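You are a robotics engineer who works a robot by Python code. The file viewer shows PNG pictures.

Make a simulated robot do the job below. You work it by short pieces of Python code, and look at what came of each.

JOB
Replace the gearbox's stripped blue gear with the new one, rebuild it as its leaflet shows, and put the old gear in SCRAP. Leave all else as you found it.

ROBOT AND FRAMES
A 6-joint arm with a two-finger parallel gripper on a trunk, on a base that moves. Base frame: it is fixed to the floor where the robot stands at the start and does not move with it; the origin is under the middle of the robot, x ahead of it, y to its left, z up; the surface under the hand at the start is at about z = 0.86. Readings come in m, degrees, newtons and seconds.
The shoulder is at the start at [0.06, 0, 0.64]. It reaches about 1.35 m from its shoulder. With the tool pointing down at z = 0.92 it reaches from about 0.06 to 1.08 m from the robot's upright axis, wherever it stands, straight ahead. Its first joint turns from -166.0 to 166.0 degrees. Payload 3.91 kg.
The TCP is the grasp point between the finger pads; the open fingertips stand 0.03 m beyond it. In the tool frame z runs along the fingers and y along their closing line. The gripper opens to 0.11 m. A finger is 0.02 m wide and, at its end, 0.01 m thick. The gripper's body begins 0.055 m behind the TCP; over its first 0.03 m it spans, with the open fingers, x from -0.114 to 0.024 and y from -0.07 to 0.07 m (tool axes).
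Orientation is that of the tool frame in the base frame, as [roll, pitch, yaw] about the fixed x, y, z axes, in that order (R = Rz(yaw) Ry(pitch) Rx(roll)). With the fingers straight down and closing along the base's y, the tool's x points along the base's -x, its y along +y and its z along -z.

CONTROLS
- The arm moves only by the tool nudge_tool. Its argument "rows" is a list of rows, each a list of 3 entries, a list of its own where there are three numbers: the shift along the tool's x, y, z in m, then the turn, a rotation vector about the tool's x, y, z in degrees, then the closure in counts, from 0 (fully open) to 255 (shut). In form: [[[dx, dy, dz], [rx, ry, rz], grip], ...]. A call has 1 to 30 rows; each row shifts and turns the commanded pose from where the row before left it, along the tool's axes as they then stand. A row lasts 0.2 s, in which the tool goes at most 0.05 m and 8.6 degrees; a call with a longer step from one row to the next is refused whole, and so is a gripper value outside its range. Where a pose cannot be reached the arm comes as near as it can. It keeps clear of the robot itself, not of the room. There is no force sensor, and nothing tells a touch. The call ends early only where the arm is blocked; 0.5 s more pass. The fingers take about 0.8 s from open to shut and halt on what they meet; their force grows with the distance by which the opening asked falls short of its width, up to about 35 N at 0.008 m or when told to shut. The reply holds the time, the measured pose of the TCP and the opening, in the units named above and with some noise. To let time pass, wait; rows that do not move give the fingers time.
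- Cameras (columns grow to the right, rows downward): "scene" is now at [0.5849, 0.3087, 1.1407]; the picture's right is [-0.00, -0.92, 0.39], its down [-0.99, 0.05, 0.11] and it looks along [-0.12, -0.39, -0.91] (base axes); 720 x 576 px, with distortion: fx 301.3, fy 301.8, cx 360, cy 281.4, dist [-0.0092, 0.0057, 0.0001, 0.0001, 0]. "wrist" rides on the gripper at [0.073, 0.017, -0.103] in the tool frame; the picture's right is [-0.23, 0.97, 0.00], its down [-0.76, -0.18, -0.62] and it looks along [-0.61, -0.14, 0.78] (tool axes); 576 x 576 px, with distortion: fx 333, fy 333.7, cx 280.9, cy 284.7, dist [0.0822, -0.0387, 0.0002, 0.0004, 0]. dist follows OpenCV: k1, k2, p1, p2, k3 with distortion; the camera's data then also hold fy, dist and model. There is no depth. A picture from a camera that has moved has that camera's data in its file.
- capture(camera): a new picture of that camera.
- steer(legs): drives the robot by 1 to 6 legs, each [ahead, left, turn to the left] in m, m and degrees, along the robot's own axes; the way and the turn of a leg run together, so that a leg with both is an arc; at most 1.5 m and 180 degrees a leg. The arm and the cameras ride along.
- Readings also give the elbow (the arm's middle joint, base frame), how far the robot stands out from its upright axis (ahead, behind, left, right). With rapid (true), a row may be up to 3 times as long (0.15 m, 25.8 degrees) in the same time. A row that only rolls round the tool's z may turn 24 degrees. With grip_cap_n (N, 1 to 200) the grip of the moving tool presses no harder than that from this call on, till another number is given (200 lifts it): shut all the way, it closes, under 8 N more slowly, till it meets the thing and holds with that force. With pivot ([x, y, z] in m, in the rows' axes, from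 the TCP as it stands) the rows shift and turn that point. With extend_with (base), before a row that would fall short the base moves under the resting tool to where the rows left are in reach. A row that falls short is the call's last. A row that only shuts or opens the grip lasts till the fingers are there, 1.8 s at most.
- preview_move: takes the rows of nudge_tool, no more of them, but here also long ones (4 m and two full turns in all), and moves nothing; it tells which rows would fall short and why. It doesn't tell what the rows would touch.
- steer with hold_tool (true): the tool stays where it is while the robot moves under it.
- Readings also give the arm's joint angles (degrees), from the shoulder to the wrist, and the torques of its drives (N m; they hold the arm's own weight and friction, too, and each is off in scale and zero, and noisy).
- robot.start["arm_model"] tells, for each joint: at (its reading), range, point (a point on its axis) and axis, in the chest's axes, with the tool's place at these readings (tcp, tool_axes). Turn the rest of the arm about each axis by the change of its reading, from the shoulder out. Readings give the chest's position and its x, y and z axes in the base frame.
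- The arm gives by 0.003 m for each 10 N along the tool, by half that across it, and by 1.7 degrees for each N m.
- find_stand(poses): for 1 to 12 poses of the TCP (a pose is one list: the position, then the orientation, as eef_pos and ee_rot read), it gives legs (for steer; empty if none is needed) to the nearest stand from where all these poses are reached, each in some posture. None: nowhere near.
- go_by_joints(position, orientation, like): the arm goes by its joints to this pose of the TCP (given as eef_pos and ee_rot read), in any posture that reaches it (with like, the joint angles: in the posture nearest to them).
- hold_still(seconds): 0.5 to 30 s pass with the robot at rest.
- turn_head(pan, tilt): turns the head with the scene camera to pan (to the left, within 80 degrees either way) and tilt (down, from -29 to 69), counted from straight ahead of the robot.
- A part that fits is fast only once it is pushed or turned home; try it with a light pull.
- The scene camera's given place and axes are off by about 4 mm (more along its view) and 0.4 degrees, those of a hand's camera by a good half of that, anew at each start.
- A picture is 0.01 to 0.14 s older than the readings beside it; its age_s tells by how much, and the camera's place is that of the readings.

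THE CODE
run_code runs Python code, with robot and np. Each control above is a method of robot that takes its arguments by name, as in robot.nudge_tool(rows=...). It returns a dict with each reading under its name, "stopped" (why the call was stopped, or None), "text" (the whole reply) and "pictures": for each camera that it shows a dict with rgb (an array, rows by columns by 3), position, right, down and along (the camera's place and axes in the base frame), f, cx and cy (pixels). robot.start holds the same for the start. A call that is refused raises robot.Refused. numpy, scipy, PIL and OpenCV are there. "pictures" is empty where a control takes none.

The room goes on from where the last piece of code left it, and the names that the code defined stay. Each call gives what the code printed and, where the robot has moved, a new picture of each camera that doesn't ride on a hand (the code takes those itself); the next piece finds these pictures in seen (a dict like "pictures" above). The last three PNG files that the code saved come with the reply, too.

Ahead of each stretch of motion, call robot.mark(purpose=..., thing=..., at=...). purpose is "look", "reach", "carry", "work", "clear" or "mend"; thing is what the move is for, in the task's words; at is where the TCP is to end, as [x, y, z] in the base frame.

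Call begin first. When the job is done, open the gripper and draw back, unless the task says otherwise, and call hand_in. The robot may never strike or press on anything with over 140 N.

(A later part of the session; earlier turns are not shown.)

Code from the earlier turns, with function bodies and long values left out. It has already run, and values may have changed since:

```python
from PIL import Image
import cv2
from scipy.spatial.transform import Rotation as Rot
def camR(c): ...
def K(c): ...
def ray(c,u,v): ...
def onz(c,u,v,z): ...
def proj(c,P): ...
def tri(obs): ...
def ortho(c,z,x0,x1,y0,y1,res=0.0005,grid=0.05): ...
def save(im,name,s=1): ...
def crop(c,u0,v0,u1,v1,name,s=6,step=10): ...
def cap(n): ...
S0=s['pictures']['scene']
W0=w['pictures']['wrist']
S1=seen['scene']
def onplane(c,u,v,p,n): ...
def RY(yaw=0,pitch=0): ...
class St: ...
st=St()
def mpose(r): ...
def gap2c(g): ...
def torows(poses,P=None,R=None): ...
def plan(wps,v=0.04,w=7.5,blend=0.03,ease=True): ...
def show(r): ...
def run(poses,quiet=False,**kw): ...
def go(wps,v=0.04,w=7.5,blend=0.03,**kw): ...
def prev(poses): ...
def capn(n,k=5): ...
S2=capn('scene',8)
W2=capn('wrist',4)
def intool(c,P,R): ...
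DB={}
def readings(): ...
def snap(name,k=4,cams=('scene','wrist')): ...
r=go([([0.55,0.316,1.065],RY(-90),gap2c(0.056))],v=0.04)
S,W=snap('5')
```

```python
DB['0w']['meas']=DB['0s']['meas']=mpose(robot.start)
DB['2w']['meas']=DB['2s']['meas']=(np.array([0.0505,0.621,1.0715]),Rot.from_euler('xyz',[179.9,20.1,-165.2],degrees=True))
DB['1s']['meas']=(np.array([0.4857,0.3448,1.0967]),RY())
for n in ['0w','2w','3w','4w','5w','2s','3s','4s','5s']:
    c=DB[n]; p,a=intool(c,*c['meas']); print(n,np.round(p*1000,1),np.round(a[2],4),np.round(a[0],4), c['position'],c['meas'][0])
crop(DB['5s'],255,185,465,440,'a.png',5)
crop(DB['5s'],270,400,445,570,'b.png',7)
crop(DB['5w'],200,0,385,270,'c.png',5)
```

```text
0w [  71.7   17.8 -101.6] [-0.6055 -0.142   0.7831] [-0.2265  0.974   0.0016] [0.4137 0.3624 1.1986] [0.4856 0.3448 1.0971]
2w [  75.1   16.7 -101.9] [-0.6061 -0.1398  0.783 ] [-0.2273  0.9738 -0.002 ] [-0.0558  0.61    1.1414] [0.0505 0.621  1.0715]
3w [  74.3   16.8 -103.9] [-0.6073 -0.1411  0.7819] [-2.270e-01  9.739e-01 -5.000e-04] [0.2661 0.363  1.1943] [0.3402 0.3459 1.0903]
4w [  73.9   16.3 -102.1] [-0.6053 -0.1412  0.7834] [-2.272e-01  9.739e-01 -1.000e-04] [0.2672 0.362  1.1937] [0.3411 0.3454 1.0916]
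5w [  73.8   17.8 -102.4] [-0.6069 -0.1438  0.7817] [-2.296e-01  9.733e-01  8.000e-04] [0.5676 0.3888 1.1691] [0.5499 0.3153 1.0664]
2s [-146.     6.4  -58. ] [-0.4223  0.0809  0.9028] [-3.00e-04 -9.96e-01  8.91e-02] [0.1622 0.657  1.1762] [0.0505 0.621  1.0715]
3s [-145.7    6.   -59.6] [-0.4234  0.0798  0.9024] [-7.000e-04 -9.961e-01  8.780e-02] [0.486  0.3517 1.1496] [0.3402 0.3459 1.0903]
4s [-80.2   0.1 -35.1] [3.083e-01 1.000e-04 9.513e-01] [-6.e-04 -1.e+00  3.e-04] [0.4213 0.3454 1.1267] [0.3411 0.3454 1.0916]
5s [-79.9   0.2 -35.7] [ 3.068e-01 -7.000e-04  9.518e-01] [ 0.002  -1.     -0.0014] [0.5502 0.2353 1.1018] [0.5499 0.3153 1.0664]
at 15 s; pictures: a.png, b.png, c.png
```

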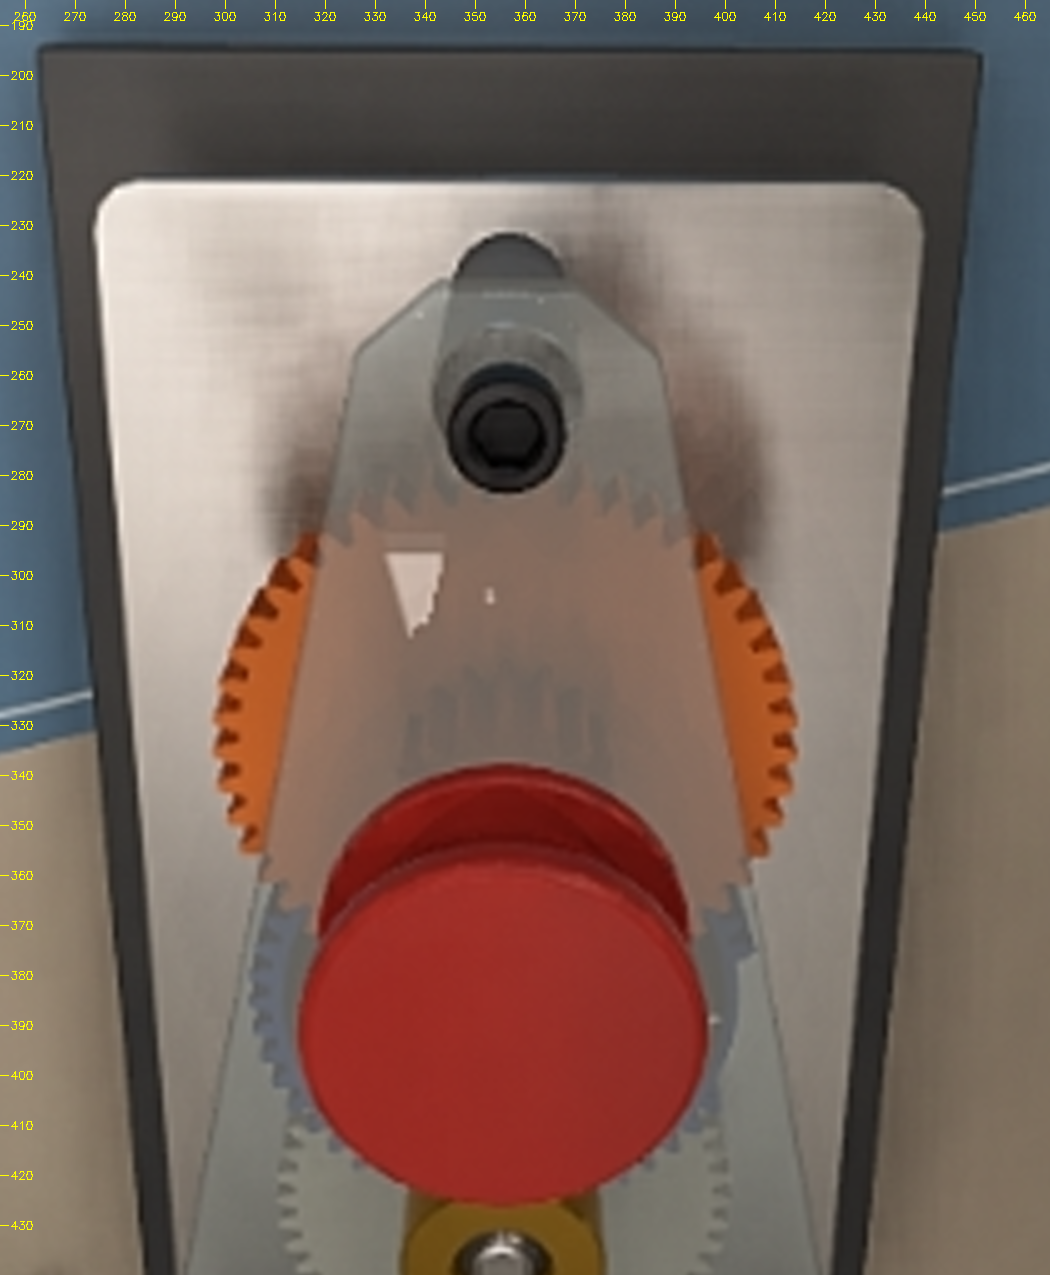

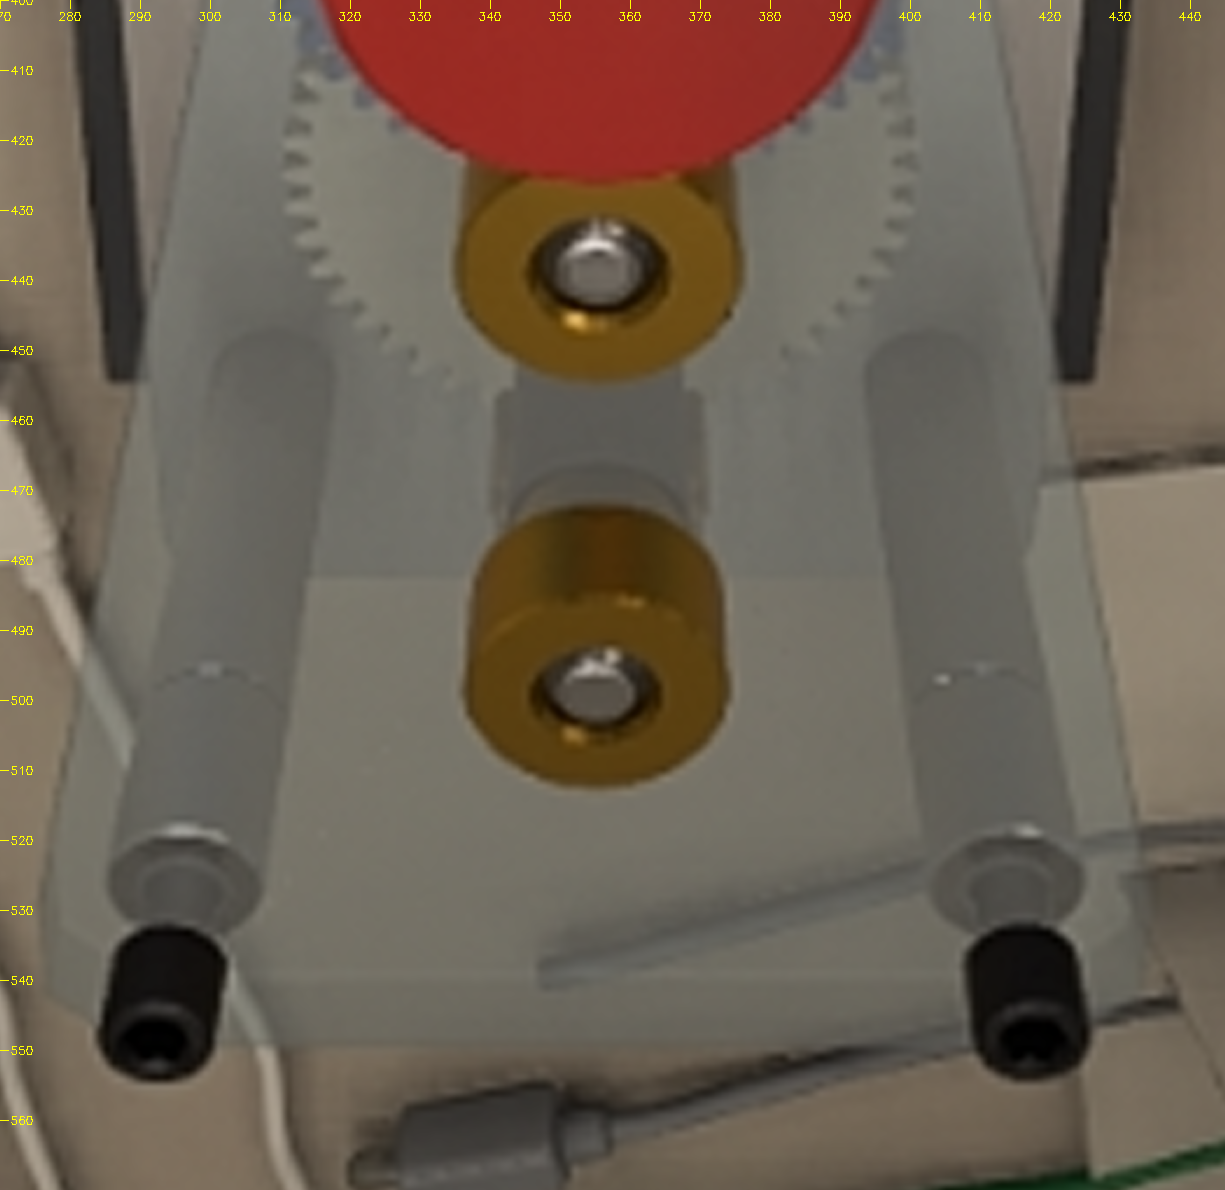

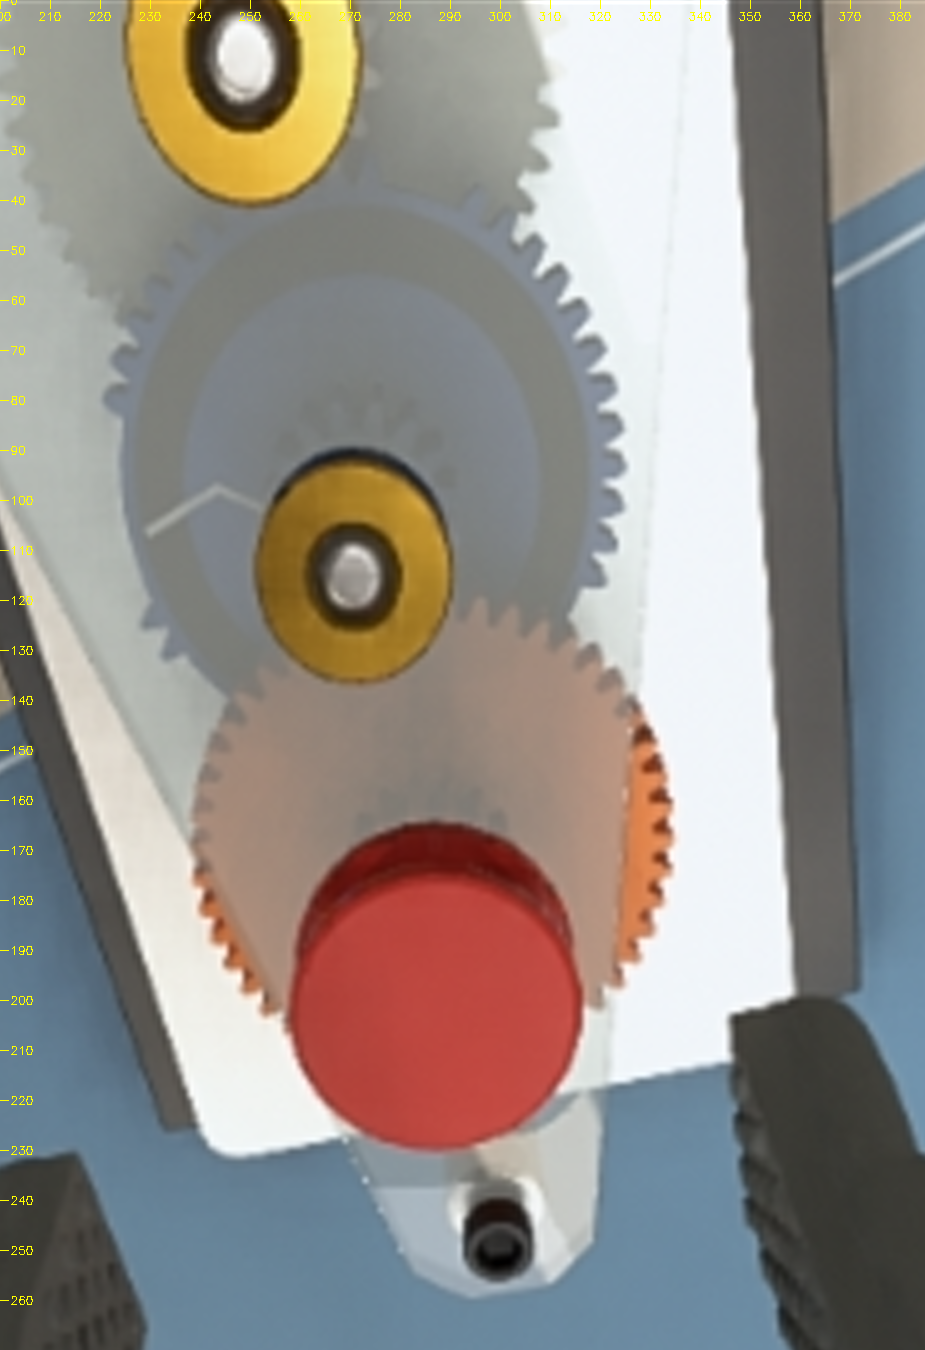

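```python
def T3(obs): 
    p,res=tri([(DB[n],u,v) for n,u,v in obs]); return np.round(p,4),res
print('drum',T3([('5s',355.6,391.5),('5w',287.3,202.3),('3s',458.5,292),('0w',260,271.5),('0s',213.5,328)]))
print('B2',T3([('5s',355.4,438.3),('5w',270.7,115),('3s',381,305.5),('0w',311.3,249.5),('0s',113.5,327.5)]))
print('B1',T3([('5s',355.1,498.8),('5w',248.7,11),('3s',313,307),('0w',364,239.3),('1s',663.5,255)]))
print('SR',T3([('5s',356.2,271.8),('5w',299.5,249.5),('3s',527.8,303),('0w',209.5,266.3),('0s',304.5,311.5)]))
print('SF',T3([('5s',292.3,548.8),('3s',255.3,258.5),('0w',419.8,265.3),('1s',556.5,166)]))
print('SN',T3([('5s',417,548.7),('3s',236,371),('0w',425,178.5),('1s',533,312)]))
print('base corners',T3([('5s',262.8,194.5),('0s',307,207.5),('5w',372,198)]),T3([('5s',451.6,196),('3s',526,431),('0w',175.5,147),('5w',233,226)]),T3([('3s',232,429.5),('0w',446,80.5),('1s',494,301.5)]),T3([('1s',514,139),('5s',285.3,454.3)]))
print('mat corners',T3([('5s',218.5,344),('0s',126,122),('3s',364,241),('5w',443,0.5),('0w',333.5,275)]),T3([('5s',600,254.5),('0s',261.5,490),('5w',94,204),('3w',231.5,154.5)]),T3([('0s',528.5,87.5),('3s',712,150)]),onz(DB['0s'],553,335,0.86))
print('lower plate',[np.round(onz(DB['5s'],u,v,0.915),4) for u,v in [(273.5,221),(440.5,222)]],[np.round(onz(DB['3s'],u,v,0.915),4) for u,v in [(233.5,404.5),(525,404),(497.5,274),(253.5,281.5)]],[np.round(onz(DB['0w'],u,v,0.915),4) for u,v in [(187,181),(440,122)]])
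```

```text
drum (array([0.5506, 0.3145, 1.0012]), [0.0012, 0.0028, 0.0037, 0.0007, 0.0029])
B2 (array([0.5509, 0.3541, 0.9852]), [0.0014, 0.0031, 0.0037, 0.0005, 0.0023])
B1 (array([0.5514, 0.3923, 0.9858]), [0.0018, 0.0028, 0.0043, 0.0008, 0.0025])
SR (array([0.5501, 0.2712, 0.9812]), [0.0017, 0.0023, 0.0032, 0.0014, 0.0027])
SF (array([0.5864, 0.4335, 0.9841]), [0.0029, 0.0037, 0.0005, 0.0023])
SN (array([0.5152, 0.4338, 0.9848]), [0.0024, 0.0039, 0.0005, 0.0026])
base corners (array([0.6181, 0.2443, 0.8779]), [0.0018, 0.0026, 0.0009]) (array([0.483 , 0.2446, 0.8744]), [0.0004, 0.004, 0.0025, 0.0017]) (array([0.484 , 0.4791, 0.885 ]), [0.0039, 0.0019, 0.0027]) (array([0.6193, 0.4774, 0.8832]), [0.0009, 0.0009])
mat corners (array([0.6727, 0.3707, 0.8651]), [0.0026, 0.0029, 0.0038, 0.0033, 0.0009]) (array([0.3561, 0.2916, 0.8646]), [0.0016, 0.0033, 0.0033, 0.0012]) (array([ 0.777 , -0.0411,  0.8564]), [0.0008, 0.0008]) [ 0.45310283 -0.11795627  0.86      ]
lower plate [array([0.6029, 0.2573, 0.915 ]), array([0.5005, 0.258 , 0.915 ])] [array([0.4977, 0.4674, 0.915 ]), array([0.4969, 0.2567, 0.915 ]), array([0.5977, 0.2564, 0.915 ]), array([0.5994, 0.4673, 0.915 ])] [array([0.504 , 0.2583, 0.915 ]), array([0.5061, 0.4665, 0.915 ])]
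at 15 s; pictures: none, as the robot has not moved
```

```python
from scipy.optimize import least_squares
def mkT(p,R): 
    T=np.eye(4); T[:3,:3]=R.as_matrix() if isinstance(R,Rot) else R; T[:3,3]=p; return T
def camT(c): return mkT(c['position'],camR(c))
def avgT(Ts): return mkT(np.mean([T[:3,3] for T in Ts],0),Rot.from_matrix(np.array([T[:3,:3] for T in Ts])).mean())
def dT(x): return mkT(np.array(x[:3]),cv2.Rodrigues(np.array(x[3:6],float))[0])
def pert(T,x):
    o=T.copy(); o[:3,3]+=x[:3]; o[:3,:3]=cv2.Rodrigues(np.array(x[3:6],float))[0]@T[:3,:3]; return o
inv=np.linalg.inv
EW=avgT([inv(mkT(*DB[n]['meas']))@camT(DB[n]) for n in ['0w','2w','3w','4w','5w']])
ES=avgT([inv(mkT(*DB[n]['meas']))@camT(DB[n]) for n in ['4s','5s']])
def withT(c,T):
    d=dict(c); d['position']=T[:3,3].copy(); d['right']=T[:3,0].copy(); d['down']=T[:3,1].copy(); d['along']=T[:3,2].copy(); return d
def projT(c,T,P):
    q=(P-T[:3,3])@T[:3,:3]
    z=np.maximum(q[:,2],1e-4); x=q[:,0]/z; y=q[:,1]/z; k1,k2,p1,p2,k3=c['dist']; r2=np.minimum(x*x+y*y,3.2)
    f=1+k1*r2+k2*r2**2
    return np.stack([c['f']*(x*f+2*p1*x*y+p2*(r2+2*x*x))+c['cx'],c['fy']*(y*f+p1*(r2+2*y*y)+2*p2*x*y)+c['cy']],1)
ST={}  # station -> prior tool pose
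def station_prior(k,work=True):
    Ts=[mkT(*DB[k+'s']['meas'])]
    if k+'w' in DB: Ts.append(camT(DB[k+'w'])@inv(EW))
    if work: Ts.append(camT(DB[k+'s'])@inv(ES))
    return avgT(Ts)
for k,wk in [('0',0),('1',0),('3',0),('4',1),('5',1)]: ST[k]=station_prior(k,wk)
ST['0']=avgT([ST['0'],ST['1']]); ST['3']=avgT([ST['3'],ST['4']])
IM={'0s':('0',0),'0w':('0',1),'1s':('0',0),'3s':('3',0),'3w':('3',1),'4s':('3',1),'5s':('5',1),'5w':('5',1)}
class Par:
    def __init__(s): s.v={}; s.m={}; s.s={}
    def add(s,n,v,sig,mean=None): s.v[n]=np.array(v,float); s.m[n]=np.array(v if mean is None else mean,float); s.s[n]=np.ones(len(v))*np.array(sig)
PM=Par(); d2r=np.pi/180
PM.add('cw',np.zeros(6),[.0025]*3+[.3*d2r]*3); PM.add('cs',np.zeros(6),[.004,.004,.008]+[.5*d2r]*3); PM.add('hs',np.zeros(6),[.0005]*3+[.1*d2r]*3)
for k in ['0','3','5']: PM.add('st'+k,np.zeros(6),[.0004]*3+[.06*d2r]*3)
for n in ['0s','1s','3s']: PM.add('im'+n,np.zeros(6),[.0007]*3+[.1*d2r]*3)
def toolT(k,v): return pert(ST[k],v['st'+k])
def imT(n,v):
    k,wk=IM[n]
    if n[-1]=='w': return toolT(k,v)@EW@dT(v['cw'])
    if wk: return toolT(k,v)@ES@dT(v['hs'])@dT(v['cs'])
    return pert(camT(DB[n]),v['im'+n])@dT(v['cs'])
PTS={'drum':[('5s',355.6,391.5),('5w',287.3,202.3),('3s',458.5,292),('0w',260,271.5),('0s',213.5,328)],
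'B2':[('5s',355.4,438.3),('5w',270.7,115),('3s',381,305.5),('0w',311.3,249.5),('0s',113.5,327.5)],
'B1':[('5s',355.1,498.8),('5w',248.7,11),('3s',313,307),('0w',364,239.3),('1s',663.5,255)],
'SR':[('5s',356.2,271.8),('5w',299.5,249.5),('3s',527.8,303),('0w',209.5,266.3),('0s',304.5,311.5)],
'SF':[('5s',292.3,548.8),('3s',255.3,258.5),('0w',419.8,265.3),('1s',556.5,166)],
'SN':[('5s',417,548.7),('3s',236,371),('0w',425,178.5),('1s',533,312)],
'c1':[('5s',262.8,194.5),('0s',307,207.5),('5w',372,198)],'c2':[('5s',451.6,196),('3s',526,431),('0w',175.5,147),('5w',233,226)],'c3':[('3s',232,429.5),('0w',446,80.5),('1s',494,301.5)],'c4':[('1s',514,139),('5s',285.3,454.3)],
'm1':[('5s',218.5,344),('0s',126,122),('3s',364,241),('5w',443,0.5),('0w',333.5,275)],'m2':[('5s',600,254.5),('0s',261.5,490),('5w',94,204),('3w',231.5,154.5),('4s',420,262.5)],'m3':[('0s',528.5,87.5),('3s',712,150)]}
for n,o in PTS.items(): PM.add('p'+n,T3(o)[0],0.05)
def solve(PM,names,fun,verbose=False,loss='soft_l1',max_nfev=30):
    sizes=[len(PM.v[n]) for n in names]; idx=np.r_[0,np.cumsum(sizes)]
    x0=np.concatenate([PM.v[n] for n in names]); m=np.concatenate([PM.m[n] for n in names]); sg=np.concatenate([PM.s[n] for n in names])
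    def un(x):
        v=dict(PM.v)
        for i,n in enumerate(names): v[n]=x[idx[i]:idx[i+1]]
        return v
    def f(x):
        e=fun(un(x))
        if loss: e=np.sign(e)*np.sqrt(np.log1p(e*e/2.25)*2.25+1e-18)
        return np.r_[e,(x-m)/sg]
    o=least_squares(f,x0,x_scale=1e-3,diff_step=None,method='lm' ,max_nfev=max_nfev*len(x0))
    PM.v.update({n:a.copy() for n,a in un(o.x).items() if n in names})
    C=np.linalg.pinv(o.jac.T@o.jac); sd=np.sqrt(np.diag(C))
    PM.sd={n:sd[idx[i]:idx[i+1]] for i,n in enumerate(names)}
    return o
def fpts(v):
    Ts={n:imT(n,v) for n in IM}
    return np.concatenate([(projT(DB[n],Ts[n],v['p'+k][None])[0]-[a,b])/0.6 for k,o in PTS.items() for n,a,b in o])
o=solve(PM,list(PM.v),fpts)
print(np.sqrt(np.mean((fpts(PM.v)*.6)**2)))
for n in PM.v: print(n,np.round(PM.v[n]*1000,1),np.round(PM.sd[n]*1000,1))
```

```text
0.38904712905733496
cw [-1.8 -0.7  1.1  1.4  2.  -2.7] [0.7 0.9 0.9 2.7 2.4 2.4]
cs [ 1.1 -1.1  6.   5.4  0.9  3.4] [0.6 0.7 0.8 2.1 2.1 2.3]
hs [-0.1  0.3  0.1  0.5 -0.4 -0.4] [0.4 0.4 0.4 1.6 1.5 1.4]
st0 [-0.1  0.4  0.   0.6 -0.1  0. ] [0.4 0.3 0.4 1.  1.  1. ]
st3 [-0.  -0.3 -0.  -0.5  0.  -0. ] [0.4 0.4 0.4 1.  1.  1. ]
st5 [-0.1  0.1 -0.1 -0.2 -0.1  0.3] [0.4 0.4 0.3 1.  1.  1. ]
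im0s [ 0.2 -0.2 -0.   0.5  0.1 -0.5] [0.5 0.5 0.5 1.5 1.5 1.5]
im1s [ 0.4 -0.1  0.2  0.1 -0.3 -0. ] [0.6 0.6 0.6 1.6 1.6 1.7]
im3s [ 0.1 -0.   0.  -0.8  0.3 -0.8] [0.6 0.4 0.5 1.4 1.5 1.4]
pdrum [551.  312.7 997.2] [0.5 0.5 1.2]
pB2 [551.4 352.4 980.4] [0.5 0.5 1.3]
pB1 [551.7 392.5 980.5] [0.6 0.7 1.3]
pSR [550.5 269.9 978.2] [0.5 0.5 1.3]
pSF [588.1 434.  978.3] [0.8 0.9 1.4]
pSN [516.6 434.9 977.9] [0.5 0.9 1.4]
pc1 [618.2 242.5 871.7] [0.9 0.7 2.4]
pc2 [483.3 244.2 872.1] [0.5 0.6 2.1]
pc3 [485.6 482.1 873.9] [0.6 1.4 2.5]
pc4 [620.6 481.4 871.5] [1.1 1.5 2.3]
pm1 [674.5 369.7 858.9] [1.3 0.8 2.3]
pm2 [356.3 289.9 860.2] [0.8 0.6 1.7]
pm3 [774.4 -36.3 858.9] [4.6 7.3 5.7]
at 15 s; pictures: none, as the robot has not moved
```

```python
def cal(n): return withT(DB[n],imT(n,PM.v))
def fingerlines(gap,T):
    L=[]
    for sgn in (-1,1):
        y=sgn*gap/2
        for a,b in [((-.01,y,.03),(.01,y,.03)),((-.01,y,.03),(-.01,y,-.02)),((.01,y,.03),(.01,y,-.02)),((-.01,y,.03),(-.01,y+sgn*.01,.03)),((.01,y,.03),(.01,y+sgn*.01,.03))]:
            L.append(np.linspace(a,b,12)@T[:3,:3].T+T[:3,3])
    return L
def over(c,u0,v0,u1,v1,name,s=6,lines=(),pts=(),gain=1.0,step=10):
    im=c['rgb'] if gain==1 else np.clip(c['rgb']*gain,0,255).astype(np.uint8)
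    o=crop(im,u0,v0,u1,v1,None,s,step)
    for L in lines:
        uv=(proj(c,L)-[u0,v0])*s
        if np.abs(uv).max()<1e4: cv2.polylines(o,[np.round(uv*16).astype(np.int32)],False,(0,255,0),1,cv2.LINE_AA,4)
    for p in pts:
        cv2.circle(o,tuple(int(x) for x in np.round((np.array(p[:2])-[u0,v0])*s*16)),20,(255,0,255) if len(p)<3 else p[2],-1,cv2.LINE_AA,4)
    if name: Image.fromarray(o).save(name)
    return o
L=fingerlines(0.0561,toolT('5',PM.v))
over(cal('5s'),190,440,540,576,'a.png',4,L,gain=1.6)
over(cal('5w'),140,185,430,370,'b.png',5,L,gain=1.6)
over(cal('3w'),90,170,520,380,'c.png',3.4,fingerlines(0.11,toolT('3',PM.v)),gain=1.6)
```

```text
at 15 s; pictures: a.png, b.png, c.png
```

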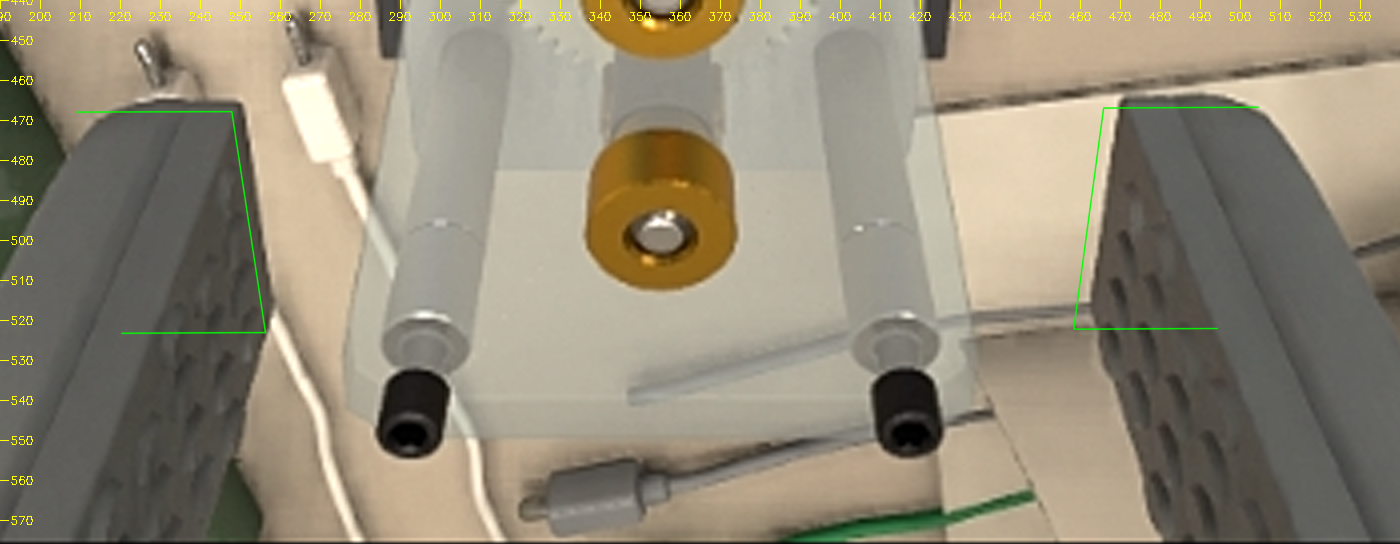

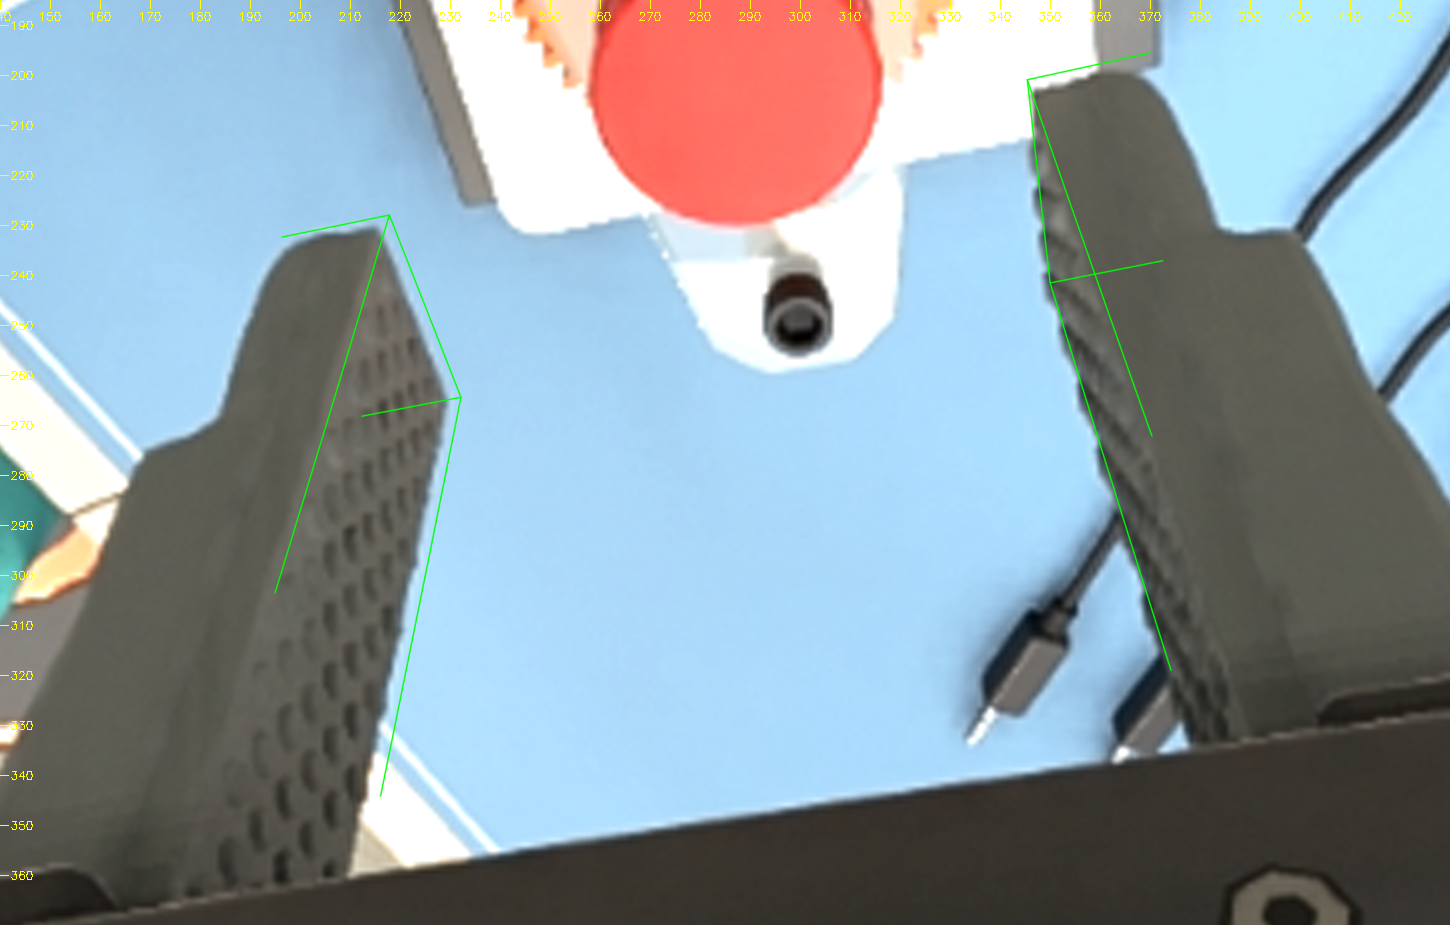

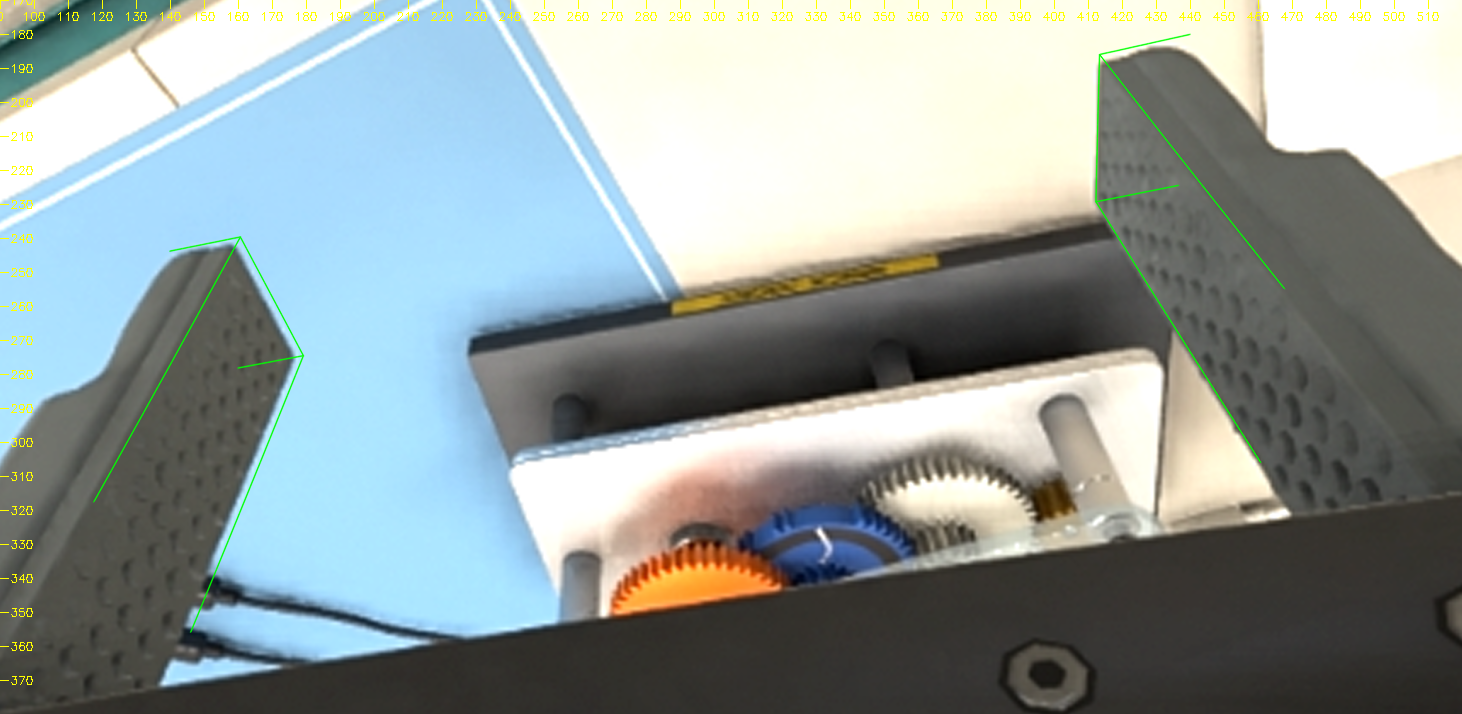

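```python
from scipy.ndimage import map_coordinates
P_=lambda n: PM.v['p'+n]
PM.add('drum',[*P_('drum'),0.016,0.016],[.003,.003,.003,.002,.004])
for n in ['B1','B2']: PM.add(n,[*P_(n),0.009,0.008],[.003,.003,.003,.002,.003])
for n in ['SR','SF','SN']: PM.add(n,[*P_(n),0.005,0.006],[.003,.003,.003,.001,.002])
PM.add('base',[0.5519,0.3625,-0.0095,0.0675,0.1192,0.872],[.003,.003,.02,.003,.003,.004])
PM.add('low',[0.5515,0.3625,-0.0095,0.050,0.104,0.915],[.003,.003,.02,.003,.003,.01])
m4=onz(cal('0s'),553,335,0.86)
PM.add('mat',[*P_('m1')[:2],*P_('m2')[:2],*m4[:2],*onz(cal('0s'),528.5,87.5,0.86)[:2],0.86],[.005]*8+[.003])
PM.add('fin',[0.009,0.0105,0.03,0.0],[.001,.001,.001,.0007])
GAP={'0s':0.11,'0w':0.11,'1s':0.11,'3s':0.11,'3w':0.11,'4s':0.11,'5s':0.0561,'5w':0.0561}
def ringpts(p,ang,dz=0,r=None):
    r=p[3] if r is None else r
    return np.stack([p[0]+r*np.cos(ang),p[1]+r*np.sin(ang),np.full(len(ang),p[2]-dz)],1)
def boxcorners(b):
    c,s=np.cos(b[2]),np.sin(b[2]); return np.array([[b[0]+c*x*b[3]-s*y*b[4],b[1]+s*x*b[3]+c*y*b[4],b[5]] for x,y in [(1,1),(-1,1),(-1,-1),(1,-1)]])
# a feature: (tag, fn(v,Ttool,t)->Nx3, t samples, layer)
def f_cyl(name,C,layer,bottom=True,full=False,n=40,v=None):
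    p=PM.v[name]; a=np.linspace(0,2*np.pi,n,endpoint=False); X=ringpts(p,a)
    d=X[:,:2]-C[:2]; far=(np.cos(a)*d[:,0]+np.sin(a)*d[:,1])>0
    out=[(name,lambda v,T,t,name=name: ringpts(v[name],t),a if full else a[far],layer)]
    if bottom and (~far).sum()>2: out.append((name,lambda v,T,t,name=name: ringpts(v[name],t,v[name][4]),a[~far],layer))
    return out
def f_box(name,C,layer,always,m=0.1):
    cs=boxcorners(PM.v[name]); out=[]
    for i in range(4):
        a,b=cs[i],cs[(i+1)%4]; nrm=np.array([(b-a)[1],-(b-a)[0]])
        if always or nrm@(C[:2]-a[:2])<0:
            def fn(v,T,t,i=i,name=name):
                q=boxcorners(v[name]); return q[i]+t[:,None]*(q[(i+1)%4]-q[i])
            out.append((name,fn,np.linspace(m,1-m,int(np.linalg.norm(b-a)/0.006)),layer))
    return out
def f_mat():
    out=[]
    for i in range(4):
        def fn(v,T,t,i=i):
            q=np.c_[v['mat'][:8].reshape(4,2),np.full(4,v['mat'][8])]; return q[i]+t[:,None]*(q[(i+1)%4]-q[i])
        out.append(('mat',fn,np.linspace(.02,.98,40),0))
    return out
def f_fin(gap,cam):
    out=[]; near=-1 if cam=='s' else 1
    for sg in (-1,1):
        def fn(v,T,t,sg=sg,kind=0):
            w0,w1,zt,dg=v['fin']; y=sg*(gap/2+dg)
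            a,b=[((-w0,y,zt),(w0,y,zt)),((-near*w0,y,zt),(-near*w1,y,-0.0)),((near*w0,y,zt),(near*w0,y+sg*.004,zt))][kind]
            X=np.array(a)+t[:,None]*(np.array(b)-np.array(a)); return X@T[:3,:3].T+T[:3,3]
        if not (cam=='w' and sg==1 and gap<0.05):
            out.append(('fin',lambda v,T,t,fn=fn: fn(v,T,t,kind=0),np.linspace(.1,.9,12),99))
            out.append(('fin',lambda v,T,t,fn=fn: fn(v,T,t,kind=1),np.linspace(.06,.9,14),99))
        out.append(('fin',lambda v,T,t,fn=fn: fn(v,T,t,kind=2),np.linspace(.25,1,5),99))
    return out
def hullmask(c,Tc,X,shape,grow=2):
    q=(X-Tc[:3,3])@Tc[:3,2]; X=X[q>0.01]; m=np.zeros(shape,np.uint8)
    if len(X)<3: return m
    uv=np.clip(projT(c,Tc,X),-3000,3000); cv2.fillConvexPoly(m,cv2.convexHull(np.round(uv).astype(np.int32)),1)
    return cv2.dilate(m,np.ones((2*grow+1,)*2,np.uint8))
def cylX(x,y,z1,r,h): 
    a=np.linspace(0,2*np.pi,24); return np.r_[ringpts([x,y,z1,r],a),ringpts([x,y,z1-h,r],a)]
def layermap(c,Tc,Tt,gap,occ):
    shape=c['rgb'].shape[:2]; Lm=np.zeros(shape,np.int16)
    for X,l in occ: Lm=np.maximum(Lm,hullmask(c,Tc,X,shape).astype(np.int16)*l)
    for sg in (-1,1):
        for (t,z0,z1) in [(.011,0.0,.0305),(.02,-.03,.014),(.024,-.055,-.02)]:
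            X=np.array([[x,sg*(gap/2+y),z] for x in (-.011,.011) for y in (0,t) for z in np.linspace(z0,z1,4)])@Tt[:3,:3].T+Tt[:3,3]
            Lm=np.maximum(Lm,hullmask(c,Tc,X,shape).astype(np.int16)*98)
    if c['cam']=='wrist':
        m=np.zeros(shape,np.uint8); cv2.fillPoly(m,[np.array([(0,400),(20,372),(200,355),(400,318),(576,296),(576,576),(0,576)],np.int32)],1); Lm[m>0]=100
    return Lm
def edgesearch(img,uv,nr,rng,minc=6):
    s=np.arange(-rng-1,rng+1.01,0.25); tg=np.stack([-nr[:,1],nr[:,0]],1); prof=0
    for o in (-0.8,0,0.8):
        p=uv[:,None,:]+s[None,:,None]*nr[:,None,:]+o*tg[:,None,:]
        prof=prof+np.stack([map_coordinates(img[...,k],[p[...,1],p[...,0]],order=1,mode='nearest') for k in range(3)],-1)/3
    g=np.linalg.norm(prof[:,4:]-prof[:,:-4],axis=-1); ss=s[2:-2]
    sc=g*np.exp(-0.5*(ss/(rng*0.9))**2); j=sc.argmax(1); out=np.zeros(len(uv)); ok=np.zeros(len(uv),bool)
    for i,jj in enumerate(j):
        while 0<jj<len(ss)-1 and max(g[i,jj-1],g[i,jj+1])>g[i,jj]: jj+=1 if g[i,jj+1]>g[i,jj-1] else -1
        if jj<=1 or jj>=len(ss)-2 or g[i,jj]<minc: continue
        lo,hi=max(0,jj-5),min(len(ss),jj+6); w=np.maximum(g[i,lo:hi]-0.55*g[i,jj],0)
        out[i]=(w*ss[lo:hi]).sum()/w.sum(); ok[i]=True
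    return uv+out[:,None]*nr,ok
def detect(c,Tc,Tt,gap,feats,occ,rng,v=None):
    v=PM.v if v is None else v
    if 'blur' not in c: c['blur']=cv2.GaussianBlur(c['rgb'].astype(np.float32),(0,0),0.5)
    Lm=layermap(c,Tc,Tt,gap,occ); H,Wd=Lm.shape; obs=[]
    for tag,fn,t,layer in feats:
        if len(t)==0: continue
        X=fn(v,Tt,t); uv=projT(c,Tc,X); tg=projT(c,Tc,fn(v,Tt,t+1e-4))-uv; tg/=np.linalg.norm(tg,axis=1,keepdims=True)+1e-12
        nr=np.stack([tg[:,1],-tg[:,0]],1)
        ok=((X-Tc[:3,3])@Tc[:3,2]>0.02)&(uv[:,0]>4)&(uv[:,0]<Wd-5)&(uv[:,1]>4)&(uv[:,1]<H-5)
        ii=np.clip(np.round(uv).astype(int),0,[Wd-1,H-1]); ok&=Lm[ii[:,1],ii[:,0]]<=layer
        if not ok.any(): continue
        e,k=edgesearch(c['blur'],uv[ok],nr[ok],rng)
        if k.any(): obs.append((tag,fn,t[ok][k],e[k],nr[ok][k]))
    return obs
def eres(c,Tc,Tt,obs,v):
    if not obs: return np.zeros(0)
    X=np.concatenate([fn(v,Tt,t) for _,fn,t,_,_ in obs])
    return ((projT(c,Tc,X)-np.concatenate([o[3] for o in obs]))*np.concatenate([o[4] for o in obs])).sum(1)
LAY={'drum':12,'B1':10,'B2':10,'B3':10,'SR':10,'SF':10,'SN':10}
def boxX(b,h): q=boxcorners(b); return np.r_[q,q-[0,0,h]]
def scene_model(C,present,plate=True):
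    v=PM.v; feats=f_box('base',C,1,False,.05)+f_box('low',C,2,True,.1)+f_mat(); occ=[(boxX(v['base'],.012),1),(boxX(v['low'],.006),2)]
    for n in present: 
        feats+=f_cyl(n,C,LAY[n],n=24 if n[0]=='S' else 40); occ.append((cylX(*v[n]),LAY[n]))
    for n in ['SR','SF','SN']: occ.append((cylX(v[n][0],v[n][1],0.968,0.0065,0.055),5))
    for y,z in [(0.3925,0.932),(0.3524,0.944),(0.3125,0.956)]: occ.append((cylX(0.5513,y,z,0.032,0.009),4))
    if plate: occ.append((np.concatenate([cylX(v[n][0],v[n][1],0.9725,0.012,0.005) for n in ['SR','SF','SN']]),6))
    return feats,occ
PRES={n:['drum','B1','B2','SR','SF','SN'] for n in IM}
def detect_all(rng,names=None):
    O={}
    for n in (names or IM):
        Tc=imT(n,PM.v); Tt=toolT(IM[n][0],PM.v); feats,occ=scene_model(Tc[:3,3],PRES[n])
        if IM[n][1]: feats=feats+f_fin(GAP[n],n[-1])
        O[n]=detect(DB[n],Tc,Tt,GAP[n],feats,occ,rng)
    return O
def fedge(v): return np.concatenate([eres(DB[n],imT(n,v),toolT(IM[n][0],v),O[n],v) for n in O])/0.5
names=[n for n in PM.v if n[0]!='p']
import time
for rng in (4,2.5,1.5):
    t0=time.time(); O=detect_all(rng); o=solve(PM,names,fedge,max_nfev=8); e=fedge(PM.v)*.5
    print(rng,len(e),np.median(np.abs(e)),(np.abs(e)>1).mean(),time.time()-t0)
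for n in names: print(n,np.round(PM.v[n]*1000,2),np.round(PM.sd[n]*1000,2))
def obspts(n,obs,c=None,Tc=None,Tt=None):
    c=c or DB[n]; Tc=imT(n,PM.v) if Tc is None else Tc; Tt=toolT(IM[n][0],PM.v) if Tt is None else Tt
    e=eres(c,Tc,Tt,obs,PM.v); p=np.concatenate([o[3] for o in obs])
    return [(a,b,(0,255,0) if abs(x)<0.4 else (255,255,0) if abs(x)<0.9 else (255,0,255)) for (a,b),x in zip(p,e)]
over(cal('5s'),180,170,540,576,'a.png',3,pts=obspts('5s',O['5s']),step=0)
over(cal('5w'),80,0,500,370,'b.png',3,pts=obspts('5w',O['5w']),step=0)
over(cal('3s'),200,220,560,450,'c.png',3.5,pts=obspts('3s',O['3s']),step=0)
```

```text
4 2207 0.15215529747762266 0.05845038513819665 17.549455642700195
2.5 2238 0.14035263228815964 0.02993744414655943 13.348816156387329
1.5 2230 0.1368890307728045 0.020179372197309416 12.024085521697998
cw [-1.28 -1.87  1.16 -1.61  2.6  -1.6 ] [0.1  0.37 0.43 0.91 0.57 0.49]
cs [ 0.11 -2.34  5.57  4.5   4.26  3.01] [0.35 0.36 0.56 1.09 1.06 1.08]
hs [-0.27  0.38 -0.39  1.85 -1.09 -0.9 ] [0.34 0.36 0.34 1.1  1.08 1.  ]
st0 [-0.57  0.11  0.7   0.78 -2.01  0.9 ] [0.24 0.23 0.24 0.71 0.8  0.7 ]
st3 [-0.19 -0.57 -0.72 -0.21 -0.59 -0.66] [0.29 0.27 0.26 0.74 0.89 0.68]
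st5 [ 0.3   0.39  0.19  1.53  0.44 -0.51] [0.24 0.23 0.24 0.85 0.72 0.64]
im0s [ 0.61 -0.73  0.64  1.38  1.06 -1.5 ] [0.35 0.41 0.36 1.01 1.04 1.01]
im1s [ 0.32  0.82 -0.4  -1.73 -0.44  1.13] [0.38 0.46 0.4  1.27 1.17 1.18]
im3s [-0.05  0.08 -0.53 -0.33 -0.19 -1.16] [0.42 0.36 0.36 1.1  1.02 1.02]
drum [552.05 312.82 997.39  16.01  14.85] [0.24 0.23 0.54 0.04 0.2 ]
B1 [552.93 393.37 980.01   9.91   7.55] [0.25 0.24 0.55 0.03 0.13]
B2 [552.41 352.97 980.03   9.91   7.39] [0.25 0.23 0.54 0.04 0.27]
SR [551.66 269.53 977.48   4.87   5.39] [0.25 0.24 0.56 0.05 0.32]
SF [589.56 435.24 977.87   4.84   5.58] [0.29 0.27 0.56 0.05 0.16]
SN [517.22 435.94 977.84   4.83   5.72] [0.25 0.27 0.56 0.05 0.18]
base [552.82 363.16  -9.98  68.37 120.6  870.64] [0.27 0.27 0.91 0.11 0.2  0.67]
low [552.67 360.96 -10.73  50.13 104.39 913.42] [0.26 0.25 0.89 0.06 0.14 0.57]
mat [ 675.69  370.33  354.83  290.62  456.75 -116.73  777.18  -37.25  858.84] [0.38 0.31 0.34 0.28 0.46 0.81 0.63 0.76 0.62]
fin [ 9.53  9.88 30.62  0.53] [0.05 0.14 0.53 0.05]
at 15 s; pictures: a.png, b.png, c.png
```

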